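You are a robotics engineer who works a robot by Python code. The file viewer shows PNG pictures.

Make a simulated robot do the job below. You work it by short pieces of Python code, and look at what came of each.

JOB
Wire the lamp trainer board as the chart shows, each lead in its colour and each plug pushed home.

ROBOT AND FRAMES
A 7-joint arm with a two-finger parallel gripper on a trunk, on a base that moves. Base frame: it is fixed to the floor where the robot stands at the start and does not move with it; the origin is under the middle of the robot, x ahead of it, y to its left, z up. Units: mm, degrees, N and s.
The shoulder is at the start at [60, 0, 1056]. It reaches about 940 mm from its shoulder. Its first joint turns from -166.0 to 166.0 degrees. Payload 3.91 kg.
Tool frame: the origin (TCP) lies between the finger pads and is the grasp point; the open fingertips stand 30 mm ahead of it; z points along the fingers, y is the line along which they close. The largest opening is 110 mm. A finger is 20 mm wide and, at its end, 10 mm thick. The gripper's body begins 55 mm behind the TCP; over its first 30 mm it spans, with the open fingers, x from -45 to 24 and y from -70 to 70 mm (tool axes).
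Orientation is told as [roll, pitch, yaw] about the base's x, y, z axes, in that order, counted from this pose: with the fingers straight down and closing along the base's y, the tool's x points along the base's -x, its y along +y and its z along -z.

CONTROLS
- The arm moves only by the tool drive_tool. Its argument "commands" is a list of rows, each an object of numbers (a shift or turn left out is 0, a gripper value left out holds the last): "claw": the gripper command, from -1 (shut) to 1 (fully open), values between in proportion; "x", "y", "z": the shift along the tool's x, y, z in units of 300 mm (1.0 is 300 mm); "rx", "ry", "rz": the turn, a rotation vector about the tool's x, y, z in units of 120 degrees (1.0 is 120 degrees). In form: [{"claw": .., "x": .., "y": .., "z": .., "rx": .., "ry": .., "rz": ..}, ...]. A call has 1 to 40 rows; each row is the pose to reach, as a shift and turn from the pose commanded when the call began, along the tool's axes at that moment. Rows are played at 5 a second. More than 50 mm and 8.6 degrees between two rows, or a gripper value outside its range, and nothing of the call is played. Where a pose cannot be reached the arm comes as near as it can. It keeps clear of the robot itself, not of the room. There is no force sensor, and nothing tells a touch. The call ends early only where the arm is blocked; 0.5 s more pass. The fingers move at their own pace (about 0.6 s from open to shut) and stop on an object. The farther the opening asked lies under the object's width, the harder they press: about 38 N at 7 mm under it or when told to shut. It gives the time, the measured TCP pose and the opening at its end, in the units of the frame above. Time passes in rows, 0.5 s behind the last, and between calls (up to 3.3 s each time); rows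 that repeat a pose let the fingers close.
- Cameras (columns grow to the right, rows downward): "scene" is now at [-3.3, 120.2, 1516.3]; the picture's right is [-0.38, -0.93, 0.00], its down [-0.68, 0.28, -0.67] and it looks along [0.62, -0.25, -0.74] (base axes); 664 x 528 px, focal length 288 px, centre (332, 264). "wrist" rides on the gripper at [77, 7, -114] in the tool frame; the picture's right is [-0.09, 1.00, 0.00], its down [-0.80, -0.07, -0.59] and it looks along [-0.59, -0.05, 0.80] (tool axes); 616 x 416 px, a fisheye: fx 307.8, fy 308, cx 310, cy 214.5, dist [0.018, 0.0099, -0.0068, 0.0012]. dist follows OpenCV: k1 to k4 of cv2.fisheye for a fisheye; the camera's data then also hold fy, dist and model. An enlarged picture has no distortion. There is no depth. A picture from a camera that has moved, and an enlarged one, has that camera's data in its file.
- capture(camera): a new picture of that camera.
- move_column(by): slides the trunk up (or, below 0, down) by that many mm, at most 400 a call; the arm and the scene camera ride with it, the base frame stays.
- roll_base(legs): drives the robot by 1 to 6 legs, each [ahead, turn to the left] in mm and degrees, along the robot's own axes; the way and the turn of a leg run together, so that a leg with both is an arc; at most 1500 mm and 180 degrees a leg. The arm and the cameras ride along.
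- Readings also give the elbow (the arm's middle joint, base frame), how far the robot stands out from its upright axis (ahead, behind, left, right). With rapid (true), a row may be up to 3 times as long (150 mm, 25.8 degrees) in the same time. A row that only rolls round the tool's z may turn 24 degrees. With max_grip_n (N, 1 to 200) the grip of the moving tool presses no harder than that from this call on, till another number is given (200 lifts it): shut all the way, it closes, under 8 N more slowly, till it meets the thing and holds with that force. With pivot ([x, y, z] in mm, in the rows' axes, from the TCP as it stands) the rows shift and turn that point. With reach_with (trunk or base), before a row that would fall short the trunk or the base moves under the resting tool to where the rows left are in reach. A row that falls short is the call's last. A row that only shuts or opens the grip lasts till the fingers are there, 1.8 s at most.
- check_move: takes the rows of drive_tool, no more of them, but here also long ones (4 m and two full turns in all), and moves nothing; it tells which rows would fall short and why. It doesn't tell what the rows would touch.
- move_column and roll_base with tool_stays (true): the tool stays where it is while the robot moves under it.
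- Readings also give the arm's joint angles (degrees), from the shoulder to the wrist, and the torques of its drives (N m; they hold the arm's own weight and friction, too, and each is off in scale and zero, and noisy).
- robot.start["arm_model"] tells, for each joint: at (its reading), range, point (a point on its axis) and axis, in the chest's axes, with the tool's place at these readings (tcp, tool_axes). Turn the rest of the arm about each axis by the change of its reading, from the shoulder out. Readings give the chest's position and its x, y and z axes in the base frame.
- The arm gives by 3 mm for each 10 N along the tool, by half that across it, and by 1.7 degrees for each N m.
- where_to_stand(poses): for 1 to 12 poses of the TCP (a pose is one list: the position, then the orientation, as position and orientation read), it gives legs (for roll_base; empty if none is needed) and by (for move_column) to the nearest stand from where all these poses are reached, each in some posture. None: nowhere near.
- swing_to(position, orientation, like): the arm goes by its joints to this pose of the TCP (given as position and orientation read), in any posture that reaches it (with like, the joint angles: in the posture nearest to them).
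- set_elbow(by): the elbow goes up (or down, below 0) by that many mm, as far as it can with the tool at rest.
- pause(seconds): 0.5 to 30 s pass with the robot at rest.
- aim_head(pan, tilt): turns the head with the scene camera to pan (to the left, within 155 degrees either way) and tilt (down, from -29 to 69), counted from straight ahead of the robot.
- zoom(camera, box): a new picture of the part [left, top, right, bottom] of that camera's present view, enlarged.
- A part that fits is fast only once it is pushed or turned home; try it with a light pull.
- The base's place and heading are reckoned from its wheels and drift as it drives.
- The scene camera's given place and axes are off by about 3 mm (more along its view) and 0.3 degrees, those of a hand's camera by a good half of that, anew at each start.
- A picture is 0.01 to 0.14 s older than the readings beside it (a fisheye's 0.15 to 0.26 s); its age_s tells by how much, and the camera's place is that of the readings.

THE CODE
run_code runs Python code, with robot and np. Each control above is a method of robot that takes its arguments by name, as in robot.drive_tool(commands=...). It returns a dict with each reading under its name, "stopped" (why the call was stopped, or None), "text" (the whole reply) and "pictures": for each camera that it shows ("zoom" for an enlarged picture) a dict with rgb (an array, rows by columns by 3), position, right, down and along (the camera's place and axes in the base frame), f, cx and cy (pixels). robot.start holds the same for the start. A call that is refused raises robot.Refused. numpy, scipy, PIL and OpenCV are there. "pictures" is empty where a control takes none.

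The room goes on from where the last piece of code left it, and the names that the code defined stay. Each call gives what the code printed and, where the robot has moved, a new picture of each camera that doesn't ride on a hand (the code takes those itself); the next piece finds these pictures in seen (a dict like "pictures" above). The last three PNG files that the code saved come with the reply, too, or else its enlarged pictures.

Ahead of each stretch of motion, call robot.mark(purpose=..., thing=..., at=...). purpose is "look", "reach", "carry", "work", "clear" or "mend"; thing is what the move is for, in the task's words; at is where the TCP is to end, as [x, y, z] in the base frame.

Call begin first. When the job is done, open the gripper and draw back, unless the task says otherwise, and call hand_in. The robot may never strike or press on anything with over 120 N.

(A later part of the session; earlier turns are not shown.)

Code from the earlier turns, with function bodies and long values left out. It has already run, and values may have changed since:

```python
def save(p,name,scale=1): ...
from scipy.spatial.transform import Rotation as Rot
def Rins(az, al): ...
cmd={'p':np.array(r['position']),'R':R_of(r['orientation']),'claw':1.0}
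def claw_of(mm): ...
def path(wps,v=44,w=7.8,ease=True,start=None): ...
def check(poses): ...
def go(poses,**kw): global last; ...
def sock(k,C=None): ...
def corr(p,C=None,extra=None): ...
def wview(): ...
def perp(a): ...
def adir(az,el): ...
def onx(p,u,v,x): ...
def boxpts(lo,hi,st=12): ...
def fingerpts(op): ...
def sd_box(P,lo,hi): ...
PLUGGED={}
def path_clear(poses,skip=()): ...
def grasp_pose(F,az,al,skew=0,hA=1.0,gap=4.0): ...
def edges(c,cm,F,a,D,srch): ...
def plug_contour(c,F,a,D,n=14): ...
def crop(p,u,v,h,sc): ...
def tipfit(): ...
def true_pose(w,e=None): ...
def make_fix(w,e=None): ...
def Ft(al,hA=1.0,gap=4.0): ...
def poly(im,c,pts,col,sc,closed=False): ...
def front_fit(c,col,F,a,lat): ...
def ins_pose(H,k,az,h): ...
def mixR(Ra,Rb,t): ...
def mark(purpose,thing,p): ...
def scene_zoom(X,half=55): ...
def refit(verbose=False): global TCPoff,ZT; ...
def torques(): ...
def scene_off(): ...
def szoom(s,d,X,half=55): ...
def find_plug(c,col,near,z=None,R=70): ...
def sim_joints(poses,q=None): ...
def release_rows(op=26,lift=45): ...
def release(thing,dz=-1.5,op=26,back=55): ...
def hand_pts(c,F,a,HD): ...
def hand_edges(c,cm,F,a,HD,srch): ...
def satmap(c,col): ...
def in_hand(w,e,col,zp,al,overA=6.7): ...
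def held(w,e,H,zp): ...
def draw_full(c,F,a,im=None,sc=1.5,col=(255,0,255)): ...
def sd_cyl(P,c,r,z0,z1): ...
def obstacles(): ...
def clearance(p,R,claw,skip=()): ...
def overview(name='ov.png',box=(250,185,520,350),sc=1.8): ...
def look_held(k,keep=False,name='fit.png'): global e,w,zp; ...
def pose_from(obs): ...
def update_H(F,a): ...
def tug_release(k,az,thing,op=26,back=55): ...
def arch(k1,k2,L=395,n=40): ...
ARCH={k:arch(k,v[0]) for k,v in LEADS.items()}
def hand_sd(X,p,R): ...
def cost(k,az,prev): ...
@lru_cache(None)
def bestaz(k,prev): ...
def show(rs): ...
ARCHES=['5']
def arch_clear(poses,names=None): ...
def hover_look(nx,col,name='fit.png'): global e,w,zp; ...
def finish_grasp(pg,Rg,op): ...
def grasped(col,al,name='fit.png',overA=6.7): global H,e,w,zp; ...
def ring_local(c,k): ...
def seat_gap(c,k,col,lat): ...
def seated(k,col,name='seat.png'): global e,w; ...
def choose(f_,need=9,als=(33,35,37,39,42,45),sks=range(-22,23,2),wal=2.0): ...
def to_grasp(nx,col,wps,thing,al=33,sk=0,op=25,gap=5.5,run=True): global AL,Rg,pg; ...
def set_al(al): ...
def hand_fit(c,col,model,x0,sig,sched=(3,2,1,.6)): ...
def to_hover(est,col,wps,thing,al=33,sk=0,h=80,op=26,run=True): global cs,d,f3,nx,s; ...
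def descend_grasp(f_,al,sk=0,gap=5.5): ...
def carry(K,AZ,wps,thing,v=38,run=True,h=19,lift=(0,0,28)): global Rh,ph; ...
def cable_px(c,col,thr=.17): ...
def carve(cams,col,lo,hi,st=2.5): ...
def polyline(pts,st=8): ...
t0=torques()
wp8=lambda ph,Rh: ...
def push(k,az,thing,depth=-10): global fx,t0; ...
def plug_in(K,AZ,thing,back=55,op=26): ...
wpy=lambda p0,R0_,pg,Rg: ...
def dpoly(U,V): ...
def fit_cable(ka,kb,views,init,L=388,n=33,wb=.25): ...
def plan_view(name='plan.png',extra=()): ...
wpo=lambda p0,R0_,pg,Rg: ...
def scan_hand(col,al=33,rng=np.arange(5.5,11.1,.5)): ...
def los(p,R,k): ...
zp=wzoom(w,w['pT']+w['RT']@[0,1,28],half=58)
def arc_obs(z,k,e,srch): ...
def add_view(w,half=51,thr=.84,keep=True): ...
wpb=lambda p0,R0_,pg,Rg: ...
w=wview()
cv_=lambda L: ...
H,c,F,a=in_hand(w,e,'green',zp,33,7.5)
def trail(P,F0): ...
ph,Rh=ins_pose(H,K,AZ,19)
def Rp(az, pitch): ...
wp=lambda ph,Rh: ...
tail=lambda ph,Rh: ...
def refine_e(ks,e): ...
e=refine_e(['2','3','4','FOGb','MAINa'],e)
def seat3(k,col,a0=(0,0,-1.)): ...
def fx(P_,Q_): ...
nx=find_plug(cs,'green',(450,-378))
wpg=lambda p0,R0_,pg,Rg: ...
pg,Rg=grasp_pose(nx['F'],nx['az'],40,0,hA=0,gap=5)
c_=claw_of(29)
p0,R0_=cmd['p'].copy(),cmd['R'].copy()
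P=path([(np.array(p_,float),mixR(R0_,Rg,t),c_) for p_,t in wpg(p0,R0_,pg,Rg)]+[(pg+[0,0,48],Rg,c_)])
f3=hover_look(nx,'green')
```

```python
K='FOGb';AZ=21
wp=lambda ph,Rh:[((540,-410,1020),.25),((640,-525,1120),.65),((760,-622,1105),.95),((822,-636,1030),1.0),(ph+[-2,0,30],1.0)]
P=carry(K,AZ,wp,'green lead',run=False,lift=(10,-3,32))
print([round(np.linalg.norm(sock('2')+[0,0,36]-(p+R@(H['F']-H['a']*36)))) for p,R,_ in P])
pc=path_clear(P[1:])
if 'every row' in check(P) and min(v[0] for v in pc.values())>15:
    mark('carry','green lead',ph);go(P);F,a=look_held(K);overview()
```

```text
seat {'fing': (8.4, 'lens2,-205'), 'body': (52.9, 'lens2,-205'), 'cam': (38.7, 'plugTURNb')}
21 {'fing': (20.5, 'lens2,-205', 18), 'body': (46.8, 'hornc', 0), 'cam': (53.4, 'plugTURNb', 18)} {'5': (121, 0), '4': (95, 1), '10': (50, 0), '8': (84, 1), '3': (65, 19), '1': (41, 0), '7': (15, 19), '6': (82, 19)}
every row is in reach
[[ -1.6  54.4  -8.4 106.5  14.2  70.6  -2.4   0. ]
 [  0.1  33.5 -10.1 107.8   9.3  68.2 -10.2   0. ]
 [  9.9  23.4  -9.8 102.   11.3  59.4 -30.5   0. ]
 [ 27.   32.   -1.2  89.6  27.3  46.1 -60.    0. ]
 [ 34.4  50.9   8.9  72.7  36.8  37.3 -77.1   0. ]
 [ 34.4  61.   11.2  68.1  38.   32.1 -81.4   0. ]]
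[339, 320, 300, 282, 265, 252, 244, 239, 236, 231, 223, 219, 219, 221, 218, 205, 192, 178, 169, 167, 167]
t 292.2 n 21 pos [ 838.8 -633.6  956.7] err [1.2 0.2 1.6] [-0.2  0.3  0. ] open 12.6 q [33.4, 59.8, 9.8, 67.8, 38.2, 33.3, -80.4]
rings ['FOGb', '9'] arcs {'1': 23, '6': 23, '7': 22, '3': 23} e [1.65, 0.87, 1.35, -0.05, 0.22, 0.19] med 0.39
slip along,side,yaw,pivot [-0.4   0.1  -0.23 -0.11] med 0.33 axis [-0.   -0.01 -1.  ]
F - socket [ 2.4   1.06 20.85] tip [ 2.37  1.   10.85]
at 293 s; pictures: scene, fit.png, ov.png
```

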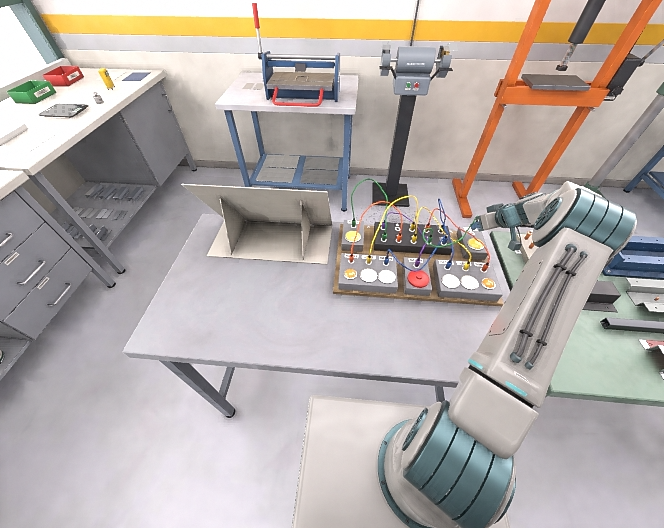

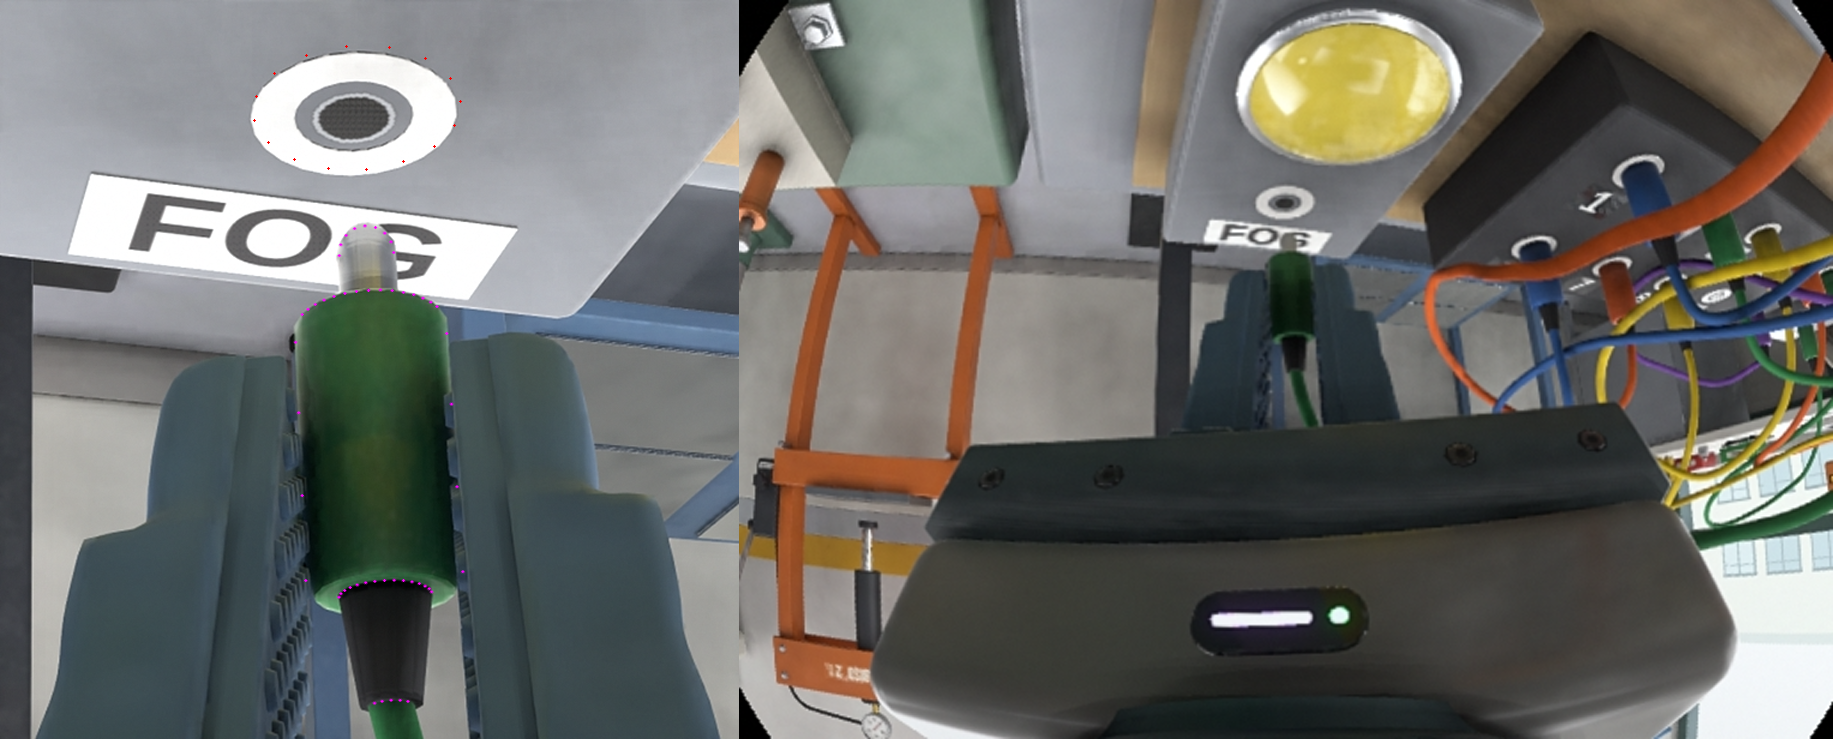

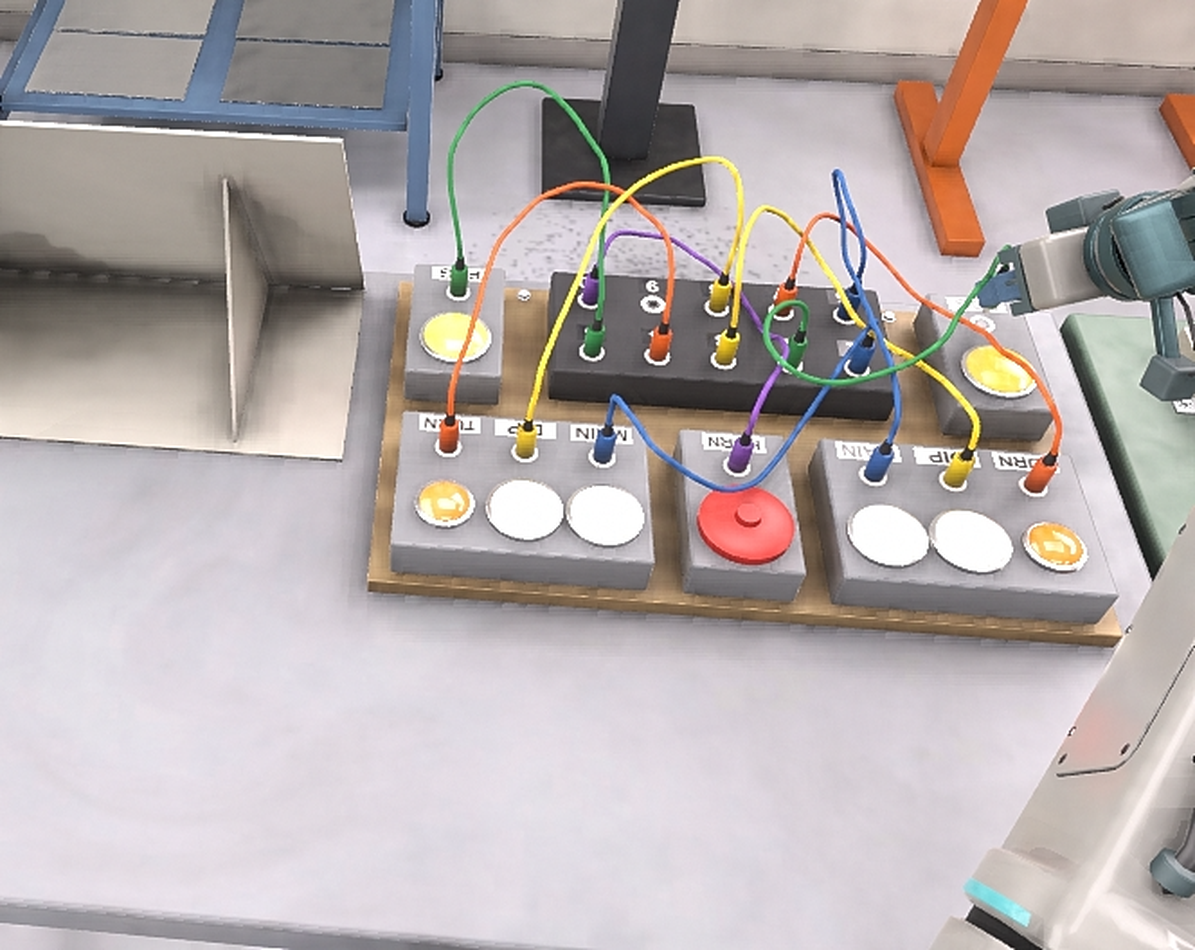

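```python
F,a=look_held(K);e=refine_e(['FOGb','1','6','7'],e);c,F,a=held(w,e,H,zp)
with np.printoptions(precision=2): print('F-socket',F-sock(K),'ring shift',ring_local(c,K))
```

```text
rings ['FOGb', '9'] arcs {'1': 23, '6': 23, '7': 23, '3': 23} e [0.91, 0.98, 0.81, 0.12, -0.06, 0.04] med 0.12
slip along,side,yaw,pivot [-0.17 -0.01 -0.17 -0.15] med 0.37 axis [ 0. -0. -1.]
F - socket [ 1.85  1.26 20.41] tip [ 1.87  1.24 10.41]
{'FOGb': 60, '1': 23, '6': 23, '7': 23} [ 0.8  1.   0.9  0.1 -0.1 -0. ] 0.22
slip along,side,yaw,pivot [-0.17 -0.01 -0.17 -0.15] med 0.37 axis [ 0. -0. -1.]
F-socket [ 1.71  1.22 20.55] ring shift [0.05 0.02 0.  ]
at 293 s; pictures: fit.png
```

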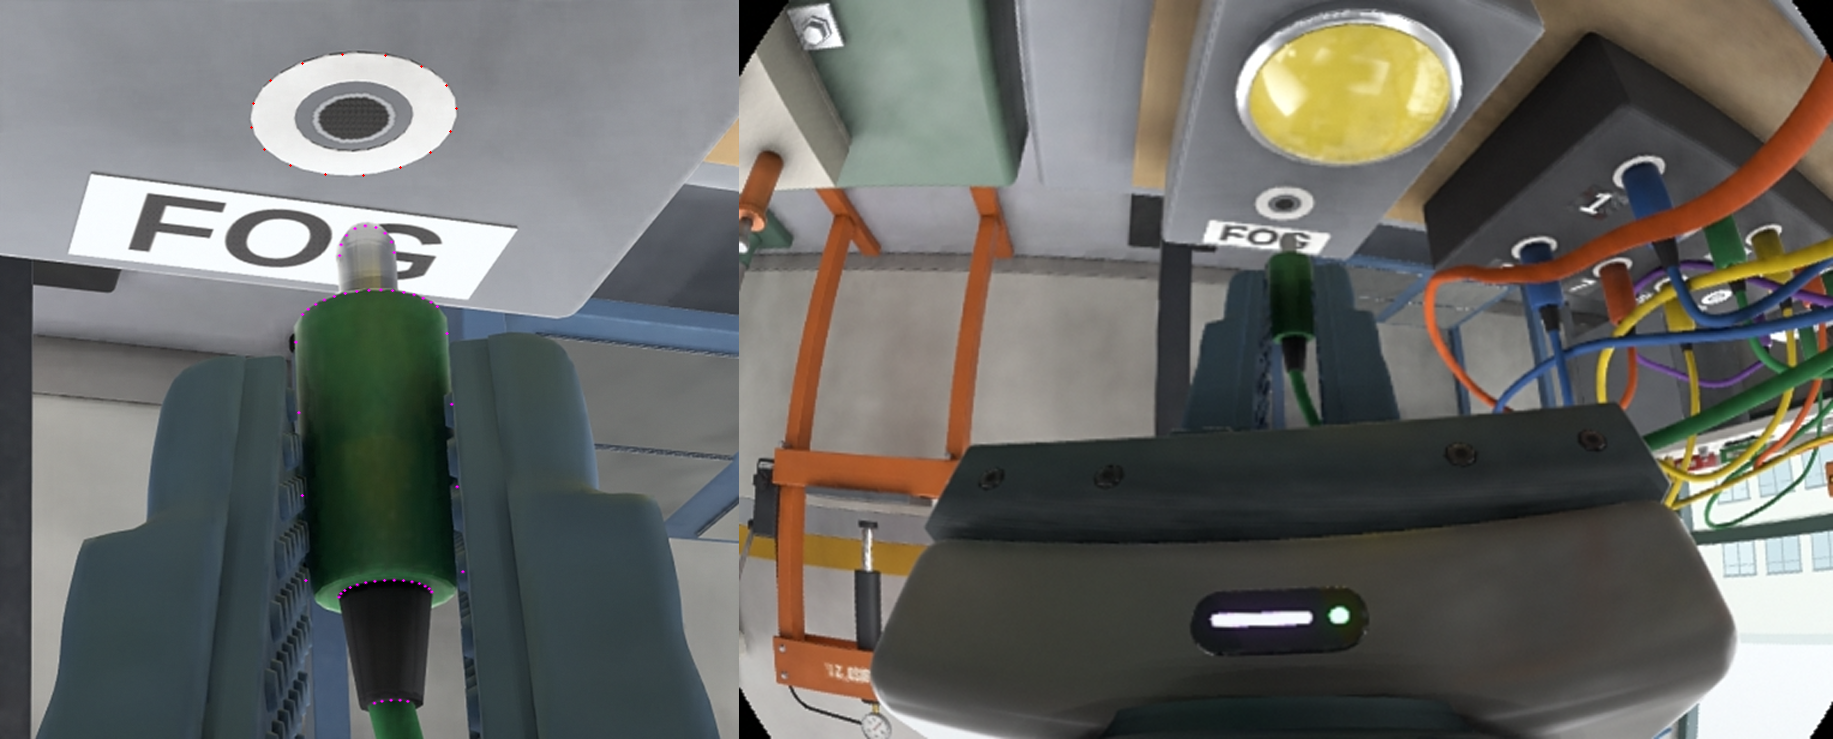

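```python
update_H(F,a)
g=plug_in(K,AZ,'green lead',back=62,op=26);print(g);overview()
if g is not None: seat3(K,'green')
```

```text
cmd-true [-1.7  -1.32 -1.42] [ 0.09 -0.08  0.03]
t 294.1 n 7 pos [ 835.4 -634.2  935.3] err [-0.6  0.9 13.2] [ 0.3 -1.3  0.1] open 12.6 q [35.4, 62.1, 12.5, 68.1, 39.2, 31.0, -83.9]
torque change [ 0.5 14.8 -3.2  7.8 -1.4  0.3 -0. ]
rings [] arcs {'1': 23, '6': 23, '2': 23} e [1.24, 1.39, 1.72, -0.02, 0.35, -0.02] med 0.17
slip along,side,yaw,pivot [-0.02  0.01  0.04 -0.71] med 0.42 axis [ 0.03  0.01 -1.  ]
F - socket [-0.51  0.    1.71] tip [-0.23  0.11 -8.29]
SEAT FOGb gap 1.15 side -0.03 med 0.31 ring shift [0.1 0.2 0. ]
NOT SEATED, holding
None
at 294 s; pictures: scene, fit.png, ov.png
```

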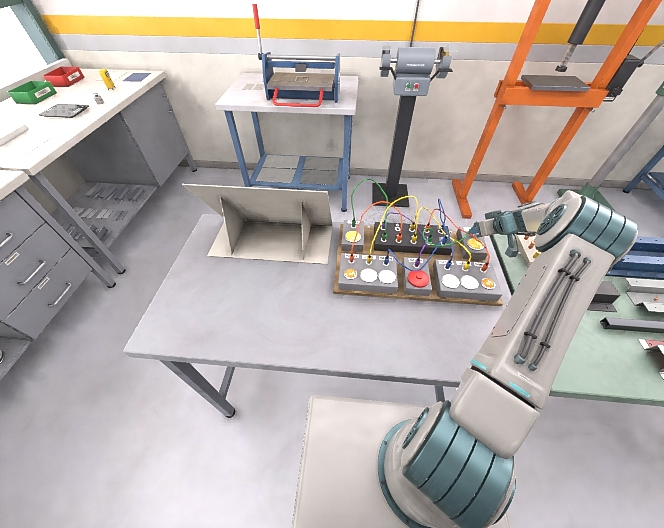

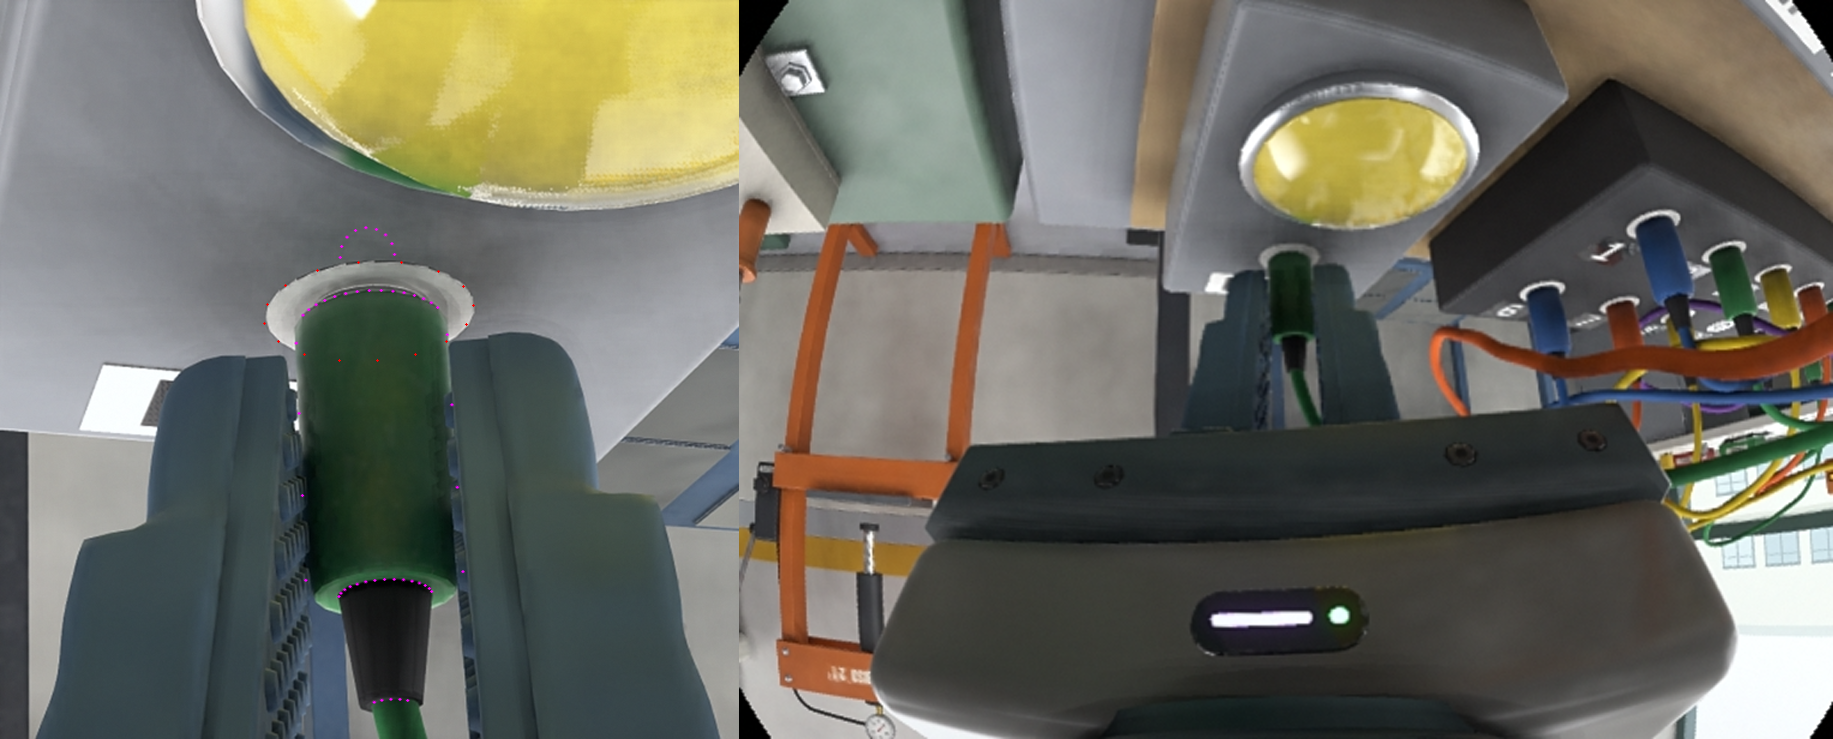

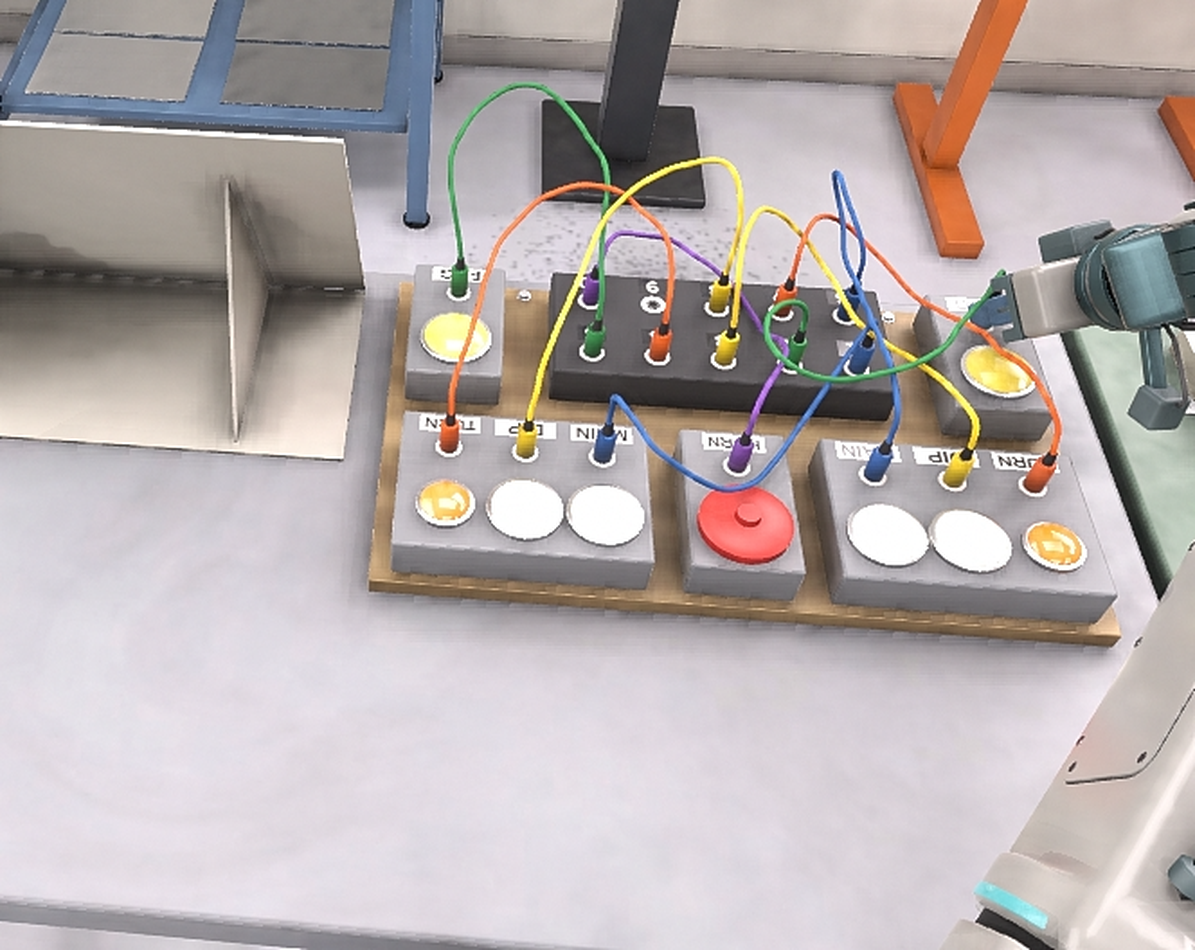

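```python
dq=Rot.from_rotvec(np.radians(1.8)*np.array([-np.sin(np.radians(AZ)),np.cos(np.radians(AZ)),0])).as_matrix();fx1=fx
def fx(P_,Q_):
    p,R=fx1(P_,Q_);Fc=p+R@H['F']+adir(AZ,0)*.6;return Fc-dq@R@H['F'],dq@R
P=[(*fx(*ins_pose(H,K,AZ,h)),-1.0) for h in (-18,-18)]
mark('work','green lead',P[-1][0]);go(P);print('torque change',torques()-t0)
F,a=look_held(K);X,g_=seat_gap(corr(zp,extra=e),K,H['col'],w['RT'][:,1]);z,c,m=seat3(K,'green')
```

```text
t 294.6 n 2 pos [ 836.6 -635.1  935.5] err [-1.  -0.6 18.3] [ 0.3 -1.6  0. ] open 12.6 q [33.9, 62.2, 10.6, 67.0, 38.3, 32.2, -81.7]
torque change [ 0.2 19.2 -3.7  9.2 -1.8 -0.1 -0.1]
rings [] arcs {'1': 23, '6': 23, '2': 23, '7': 23} e [-1.27, -0.56, -0.28, 0.41, -1.25, -0.0] med 0.18
slip along,side,yaw,pivot [-0.13 -0.02 -0.1  -0.68] med 0.46 axis [ 0.03  0.01 -1.  ]
F - socket [-0.33 -0.04  0.7 ] tip [ 0.01  0.04 -9.3 ]
SEAT FOGb gap 0.1 side 0.04 med 0.63 ring shift [0.2 0.2 0. ]
FOGb gap,side,away,lean away,lean side [-0.71, 0.07, 1.51, 0.95, -0.01] med 0.23
at 295 s; pictures: scene, fit.png
```

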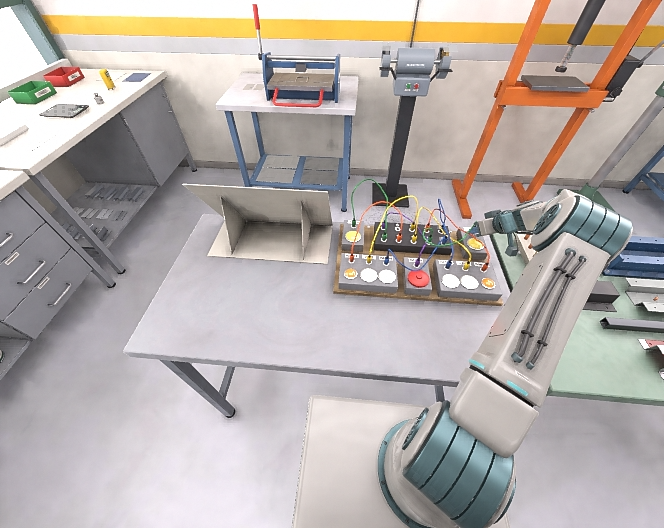

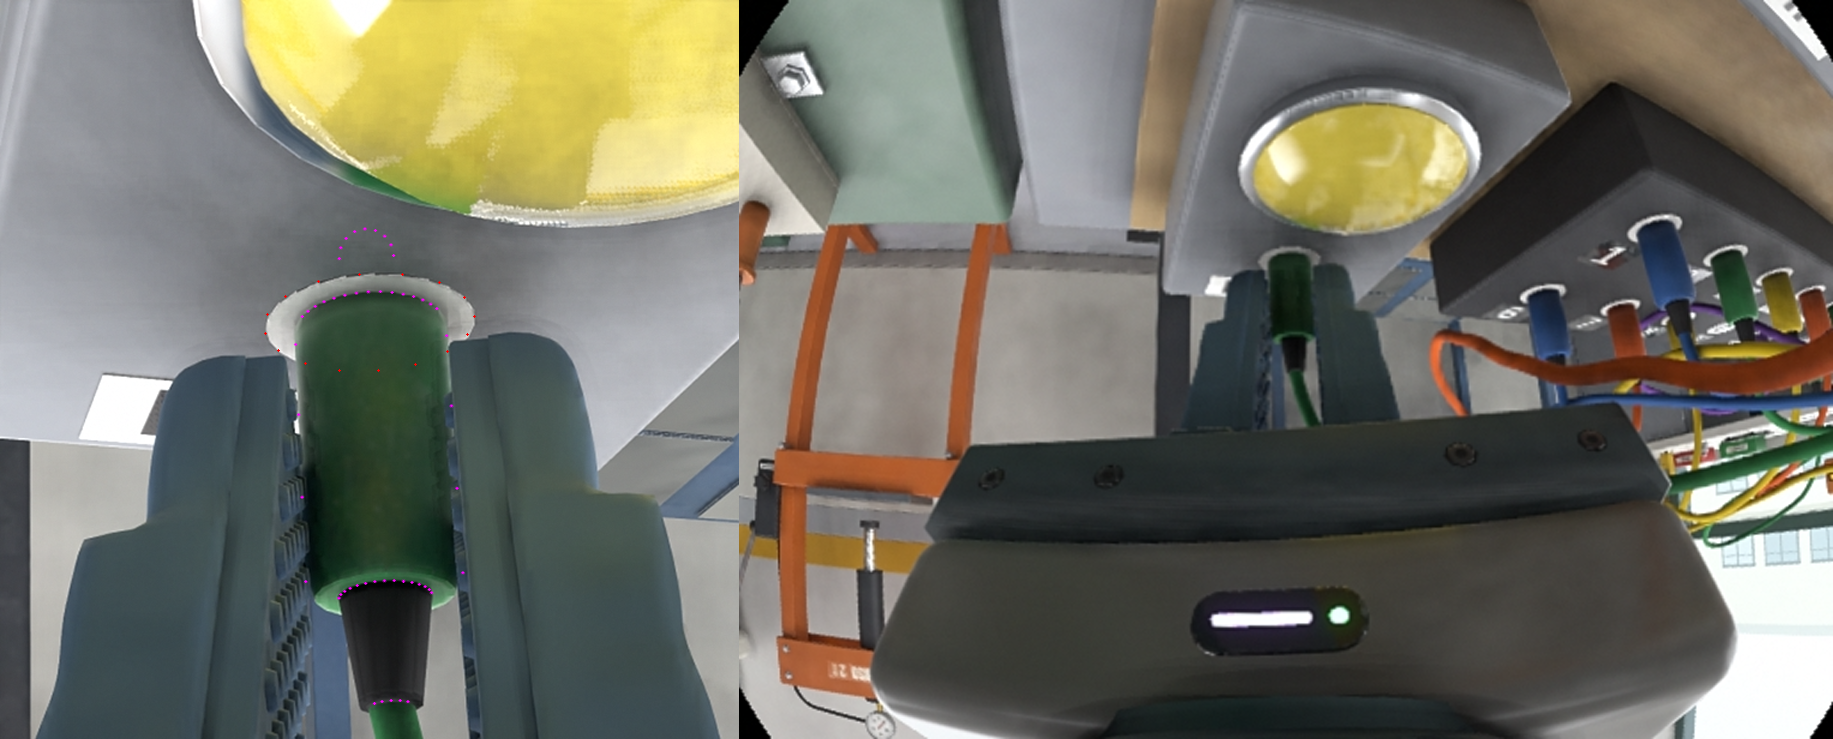

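```python
c_=claw_of(26);p1,R1=fx(*ins_pose(H,K,AZ,3.0));pm,_=fx(*ins_pose(H,K,AZ,-8));p0,_=fx(*ins_pose(H,K,AZ,-1));p2,_=fx(*ins_pose(H,K,AZ,1.5))
P=[(pm,R1,-1.0),(p0,R1,-1.0),(p1,R1,-1.0),(p1,R1,c_),(p2-R1[:,2]*15,R1,c_),(p2-R1[:,2]*54,R1,c_),(p2-R1[:,2]*62,R1,c_)]
mark('clear','green lead',P[-1][0]);go(P);PLUGGED[K]='green';ARCHES.append('2');print(seated(K,'green'));seat3(K,'green');overview()
```

```text
t 296.7 n 7 pos [ 804.6 -646.7  987.1] err [1.3 0.7 0.4] [ 0.2 -0.   0. ] open 26.5 q [36.2, 53.7, 9.9, 74.2, 37.0, 35.1, -80.5]
rings [] arcs {'FOGb': 23, '2': 23} e [0.44, 1.49, -0.58, 0.04, 0.01, -0.08] med 0.12
SEAT FOGb gap 0.65 side -0.03 med 0.69 ring shift [-0. -0.  0.]
0.6482767516709068
FOGb gap,side,away,lean away,lean side [0.42, 0.06, -0.05, 0.88, -0.21] med 0.23
at 297 s; pictures: scene, seat.png, ov.png
```

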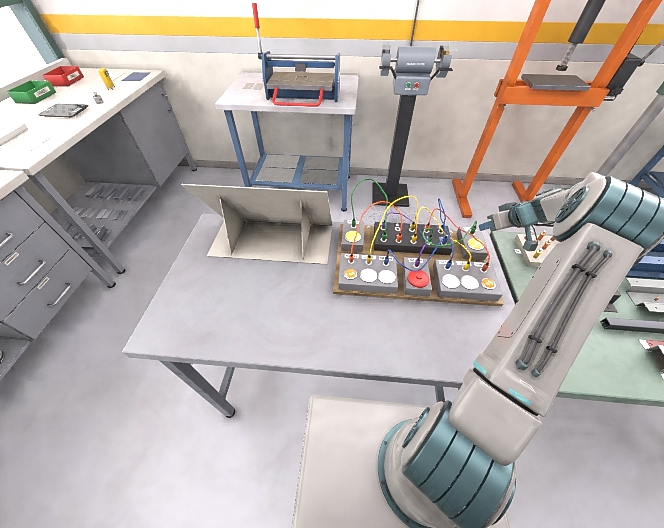

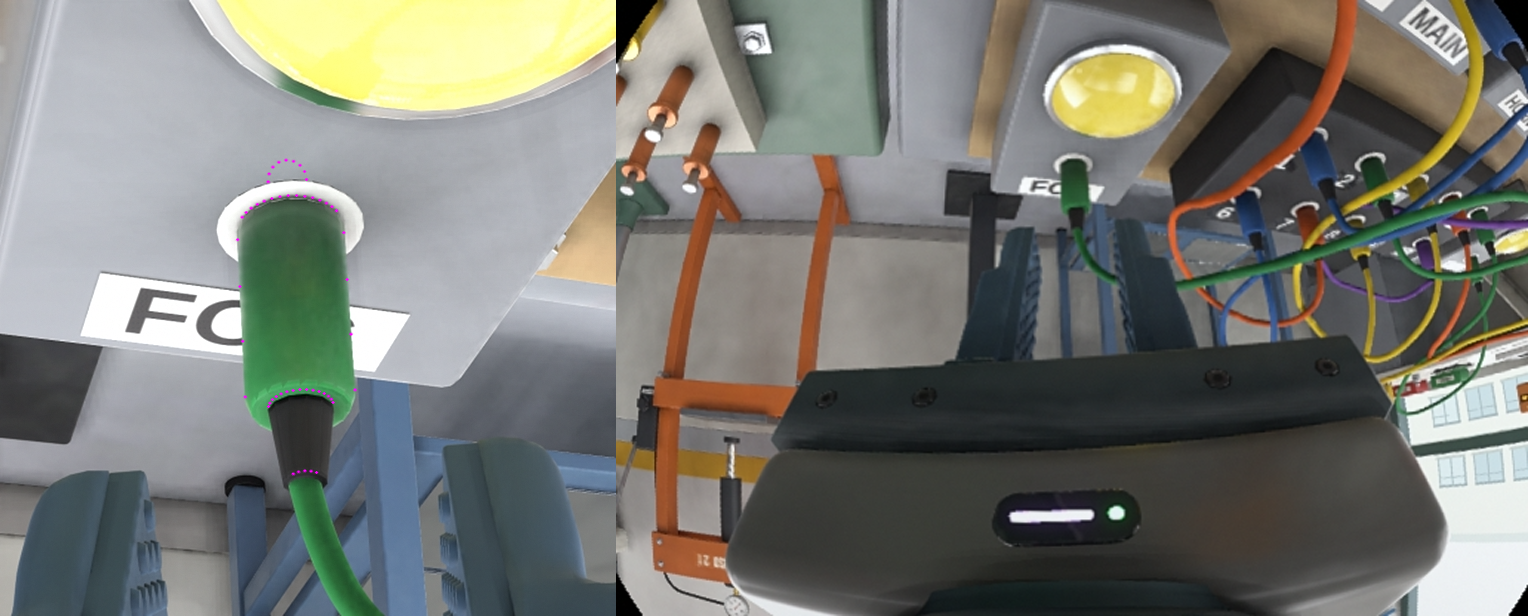

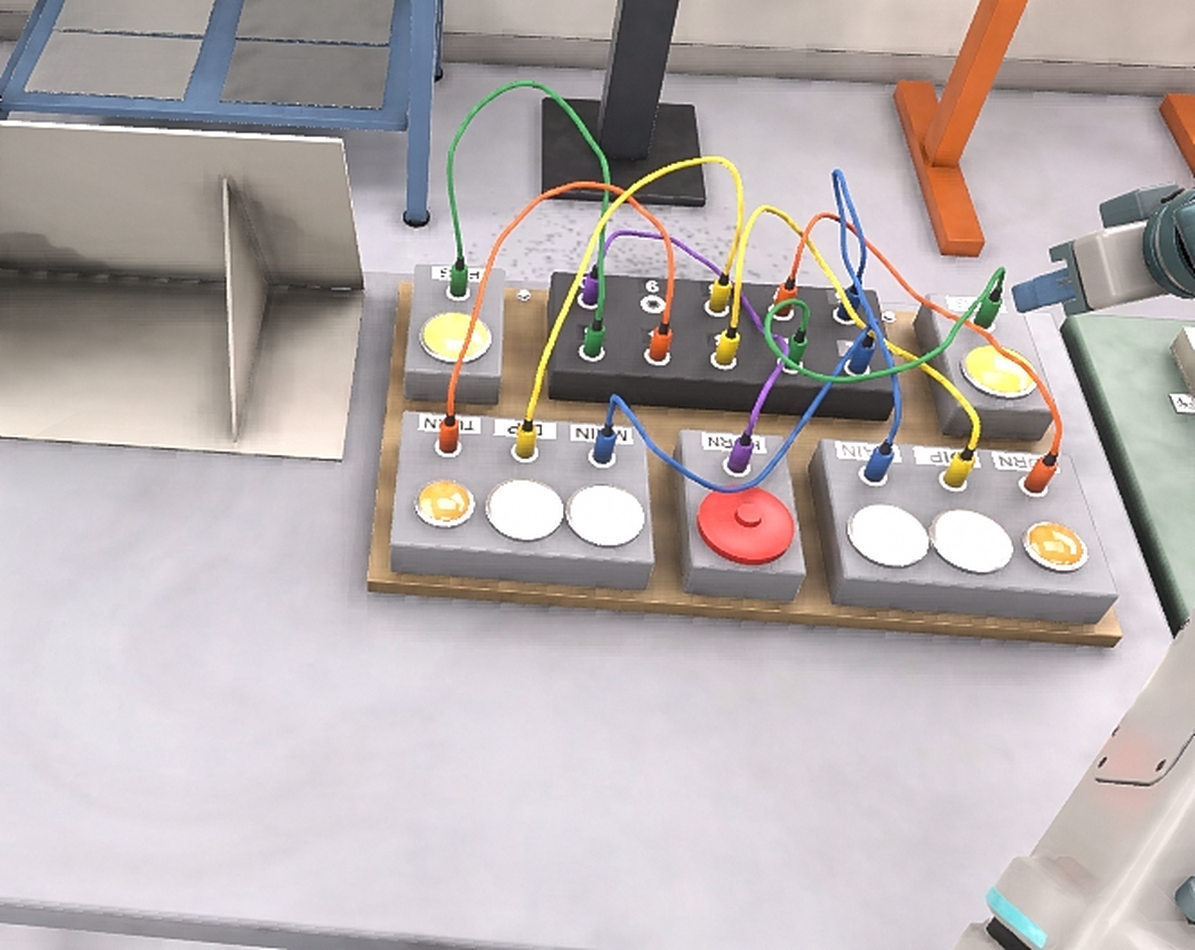

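```python
p0,R0_=cmd['p'].copy(),cmd['R'].copy();Re=Rins(4,24);pe=np.array([585,-455,1125.])
P=path([(p0+[-32,-10,55],R0_,cmd['claw']),((690,-570,1115),mixR(R0_,Re,.55),.4),(pe,Re,1.0)]);P.append(P[-1])
print(len(P),path_clear(P),arch_clear(P,['3','1','7','6','8']));ck=check(P);print(ck)
if 'every row' in ck:
    mark('clear','lamp trainer board',pe);go(P)
    save(wview(),'w.png',2);overview()
```

```text
11 {'fing': (63.2, 'plugFOGb', 0), 'body': (101.4, 'plugTURNb', 0), 'cam': (115.0, 'plugTURNb', 0)} {'3': (95, 0), '1': (114, 0), '7': (40, 0), '6': (111, 0), '8': (180, 8)}
every row is in reach
t 299.4 n 11 pos [ 585.  -455.7 1126.3] err [-0.  -0.7  1.3] [-0.   0.   0.2] open 109.7 q [11.3, 5.6, -3.5, 125.4, 17.7, 27.3, -33.3]
at 299 s; pictures: scene, w.png, ov.png
```

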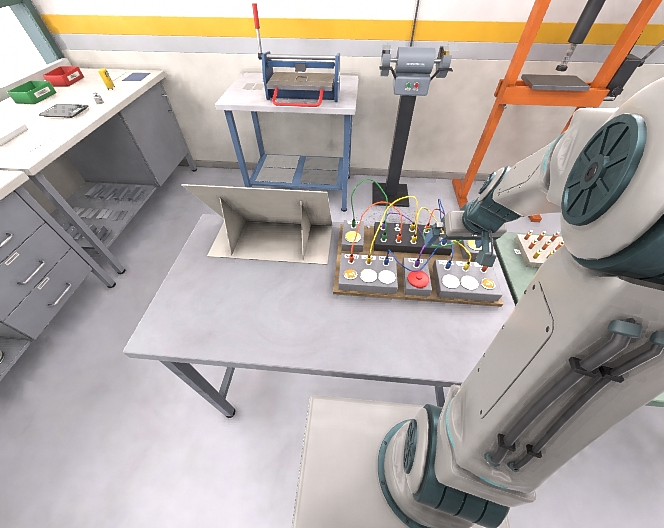

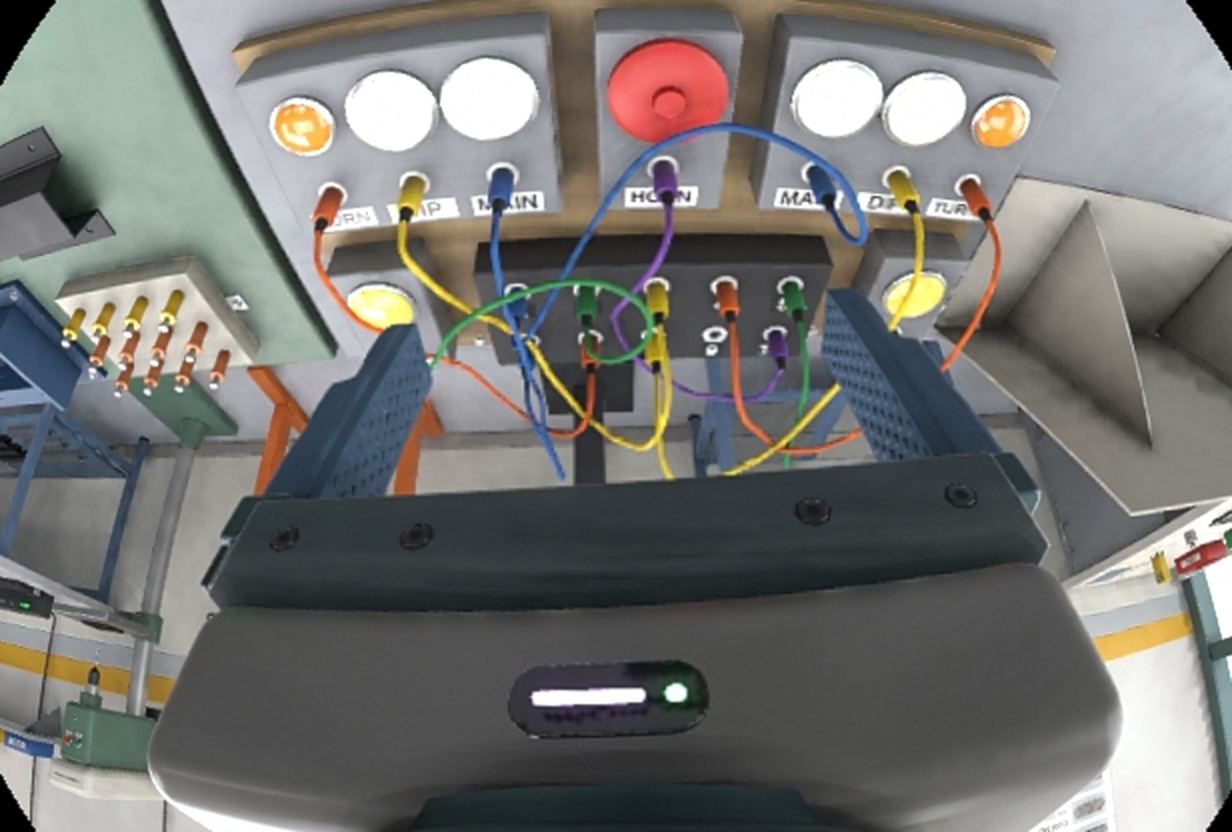

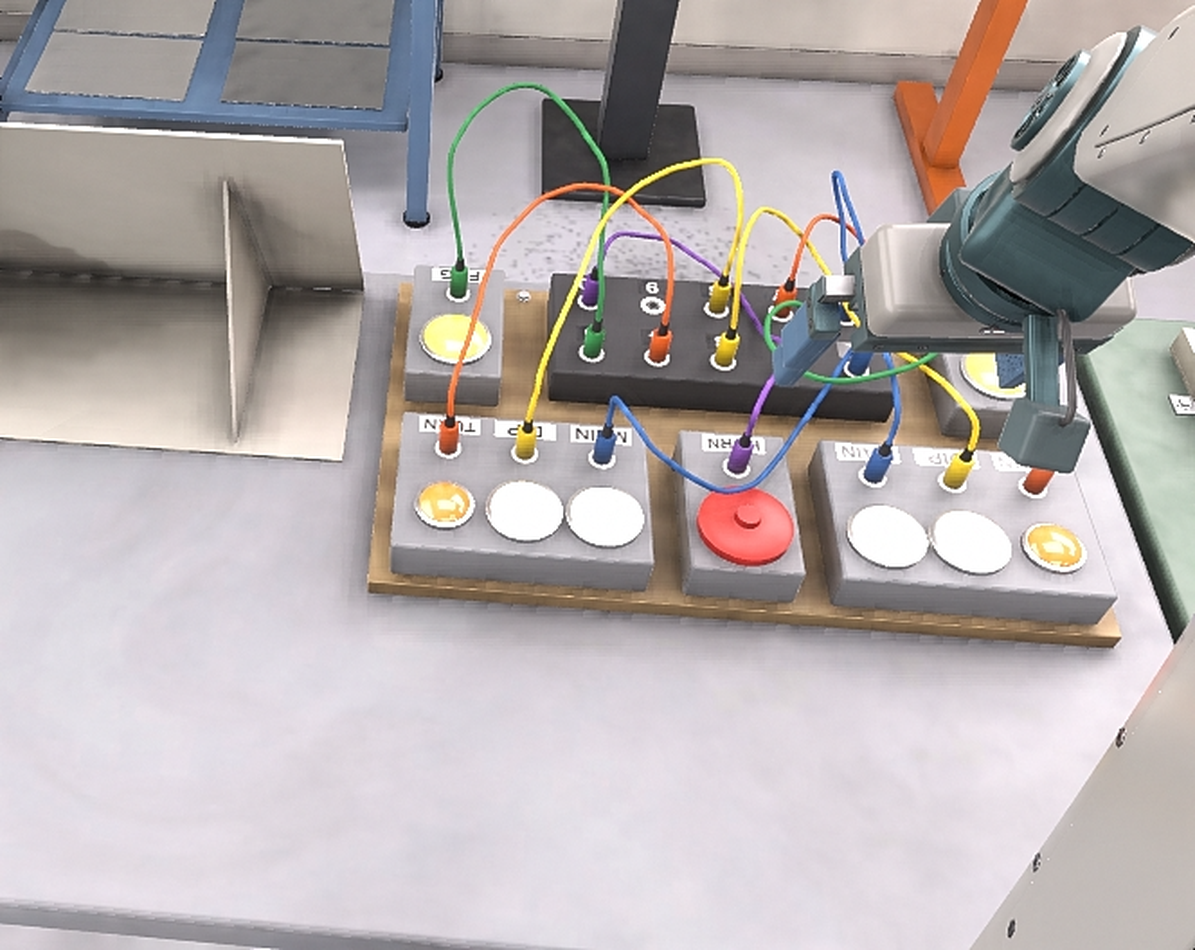

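```python
r = robot.capture(camera="scene")
from PIL import Image
p = r["pictures"]["scene"]
Image.fromarray(p["rgb"]).resize((1328,1056), Image.LANCZOS).save("final_scene.png")
print(r["text"][:1500])
print(PLUGGED)
```

```text
taken
{'5': 'green', 'FOGa': 'green', 'TURNa': 'orange', '4': 'orange', 'HORN': 'purple', '10': 'purple', 'DIPa': 'yellow', '8': 'yellow', 'DIPb': 'yellow', '3': 'yellow', 'TURNb': 'orange', 'MAINa': 'blue', '1': 'blue', '7': 'orange', 'MAINb': 'blue', '6': 'blue', '2': 'green', 'FOGb': 'green'}
at 299 s; pictures: final_scene.png
```

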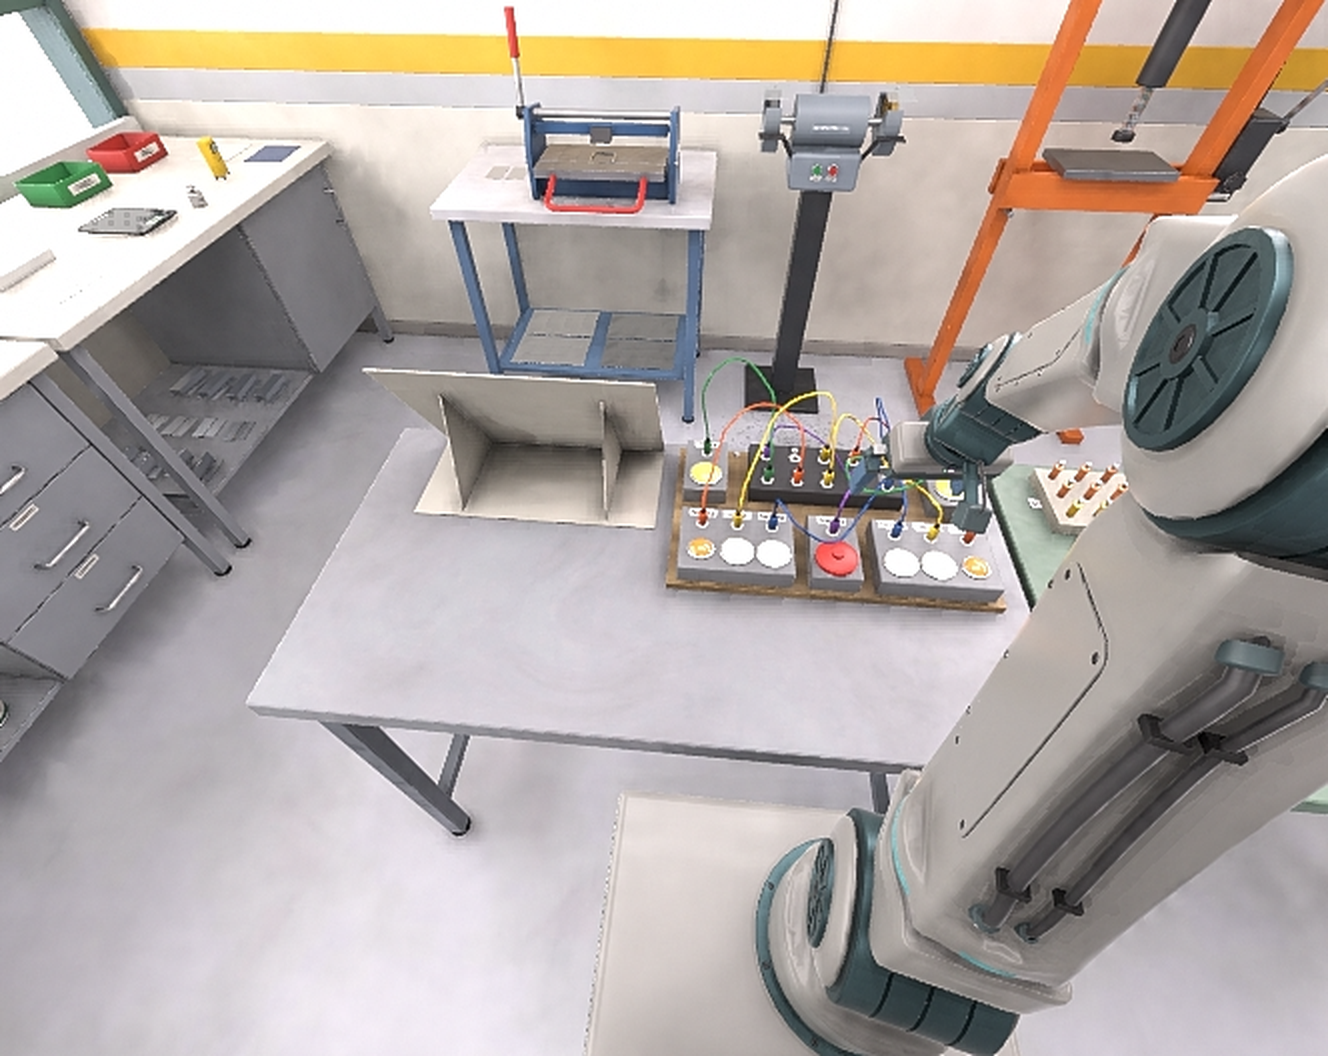

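```python
z = robot.zoom(camera="scene", box=[325,170,515,320])
Image.fromarray(z["pictures"]["zoom"]["rgb"]).save("final_zoom.png")
w = robot.capture(camera="wrist")
Image.fromarray(w["pictures"]["wrist"]["rgb"]).resize((1232,832), Image.LANCZOS).save("final_wrist.png")
```

```text
at 299 s; pictures: final_zoom.png, final_wrist.png
```

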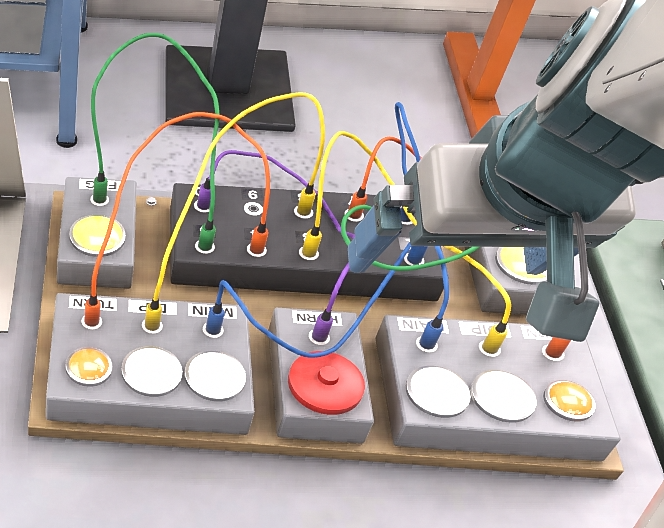

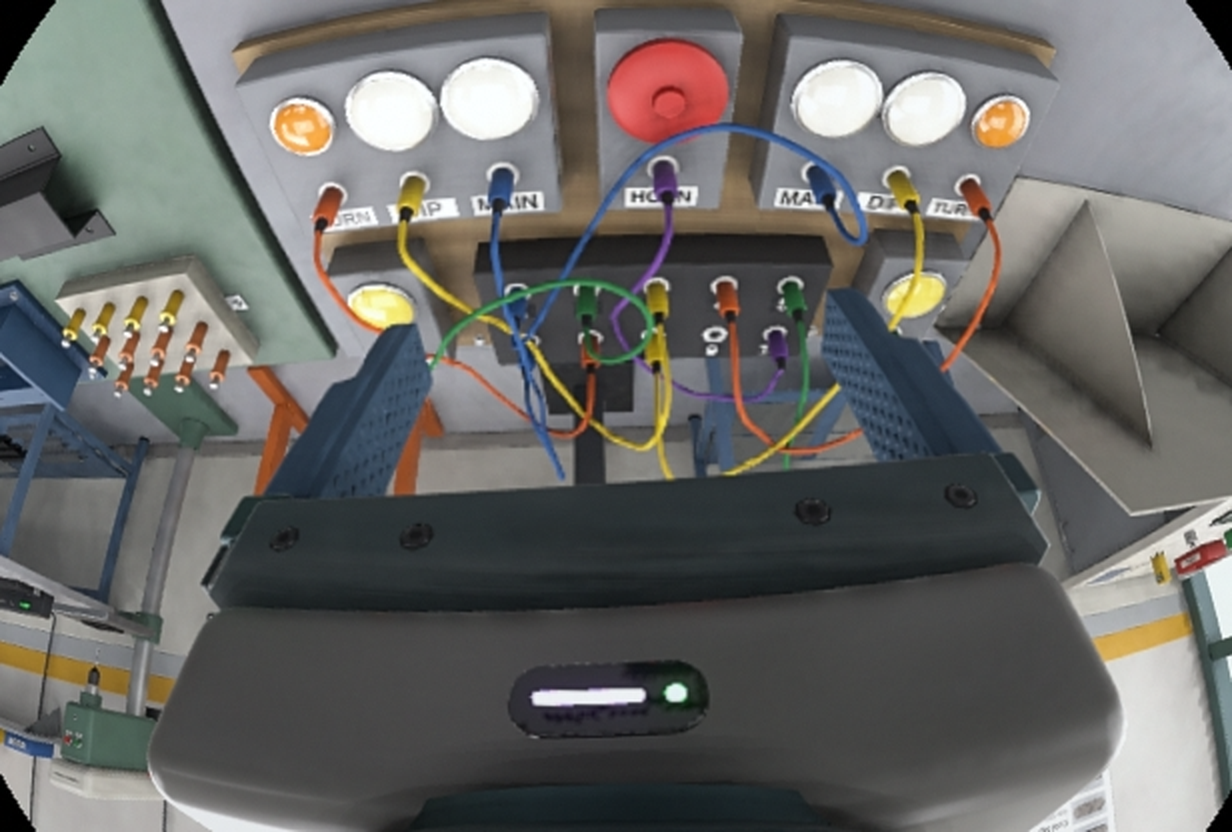

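Request:
hand_in()

```text
Handed in.
```

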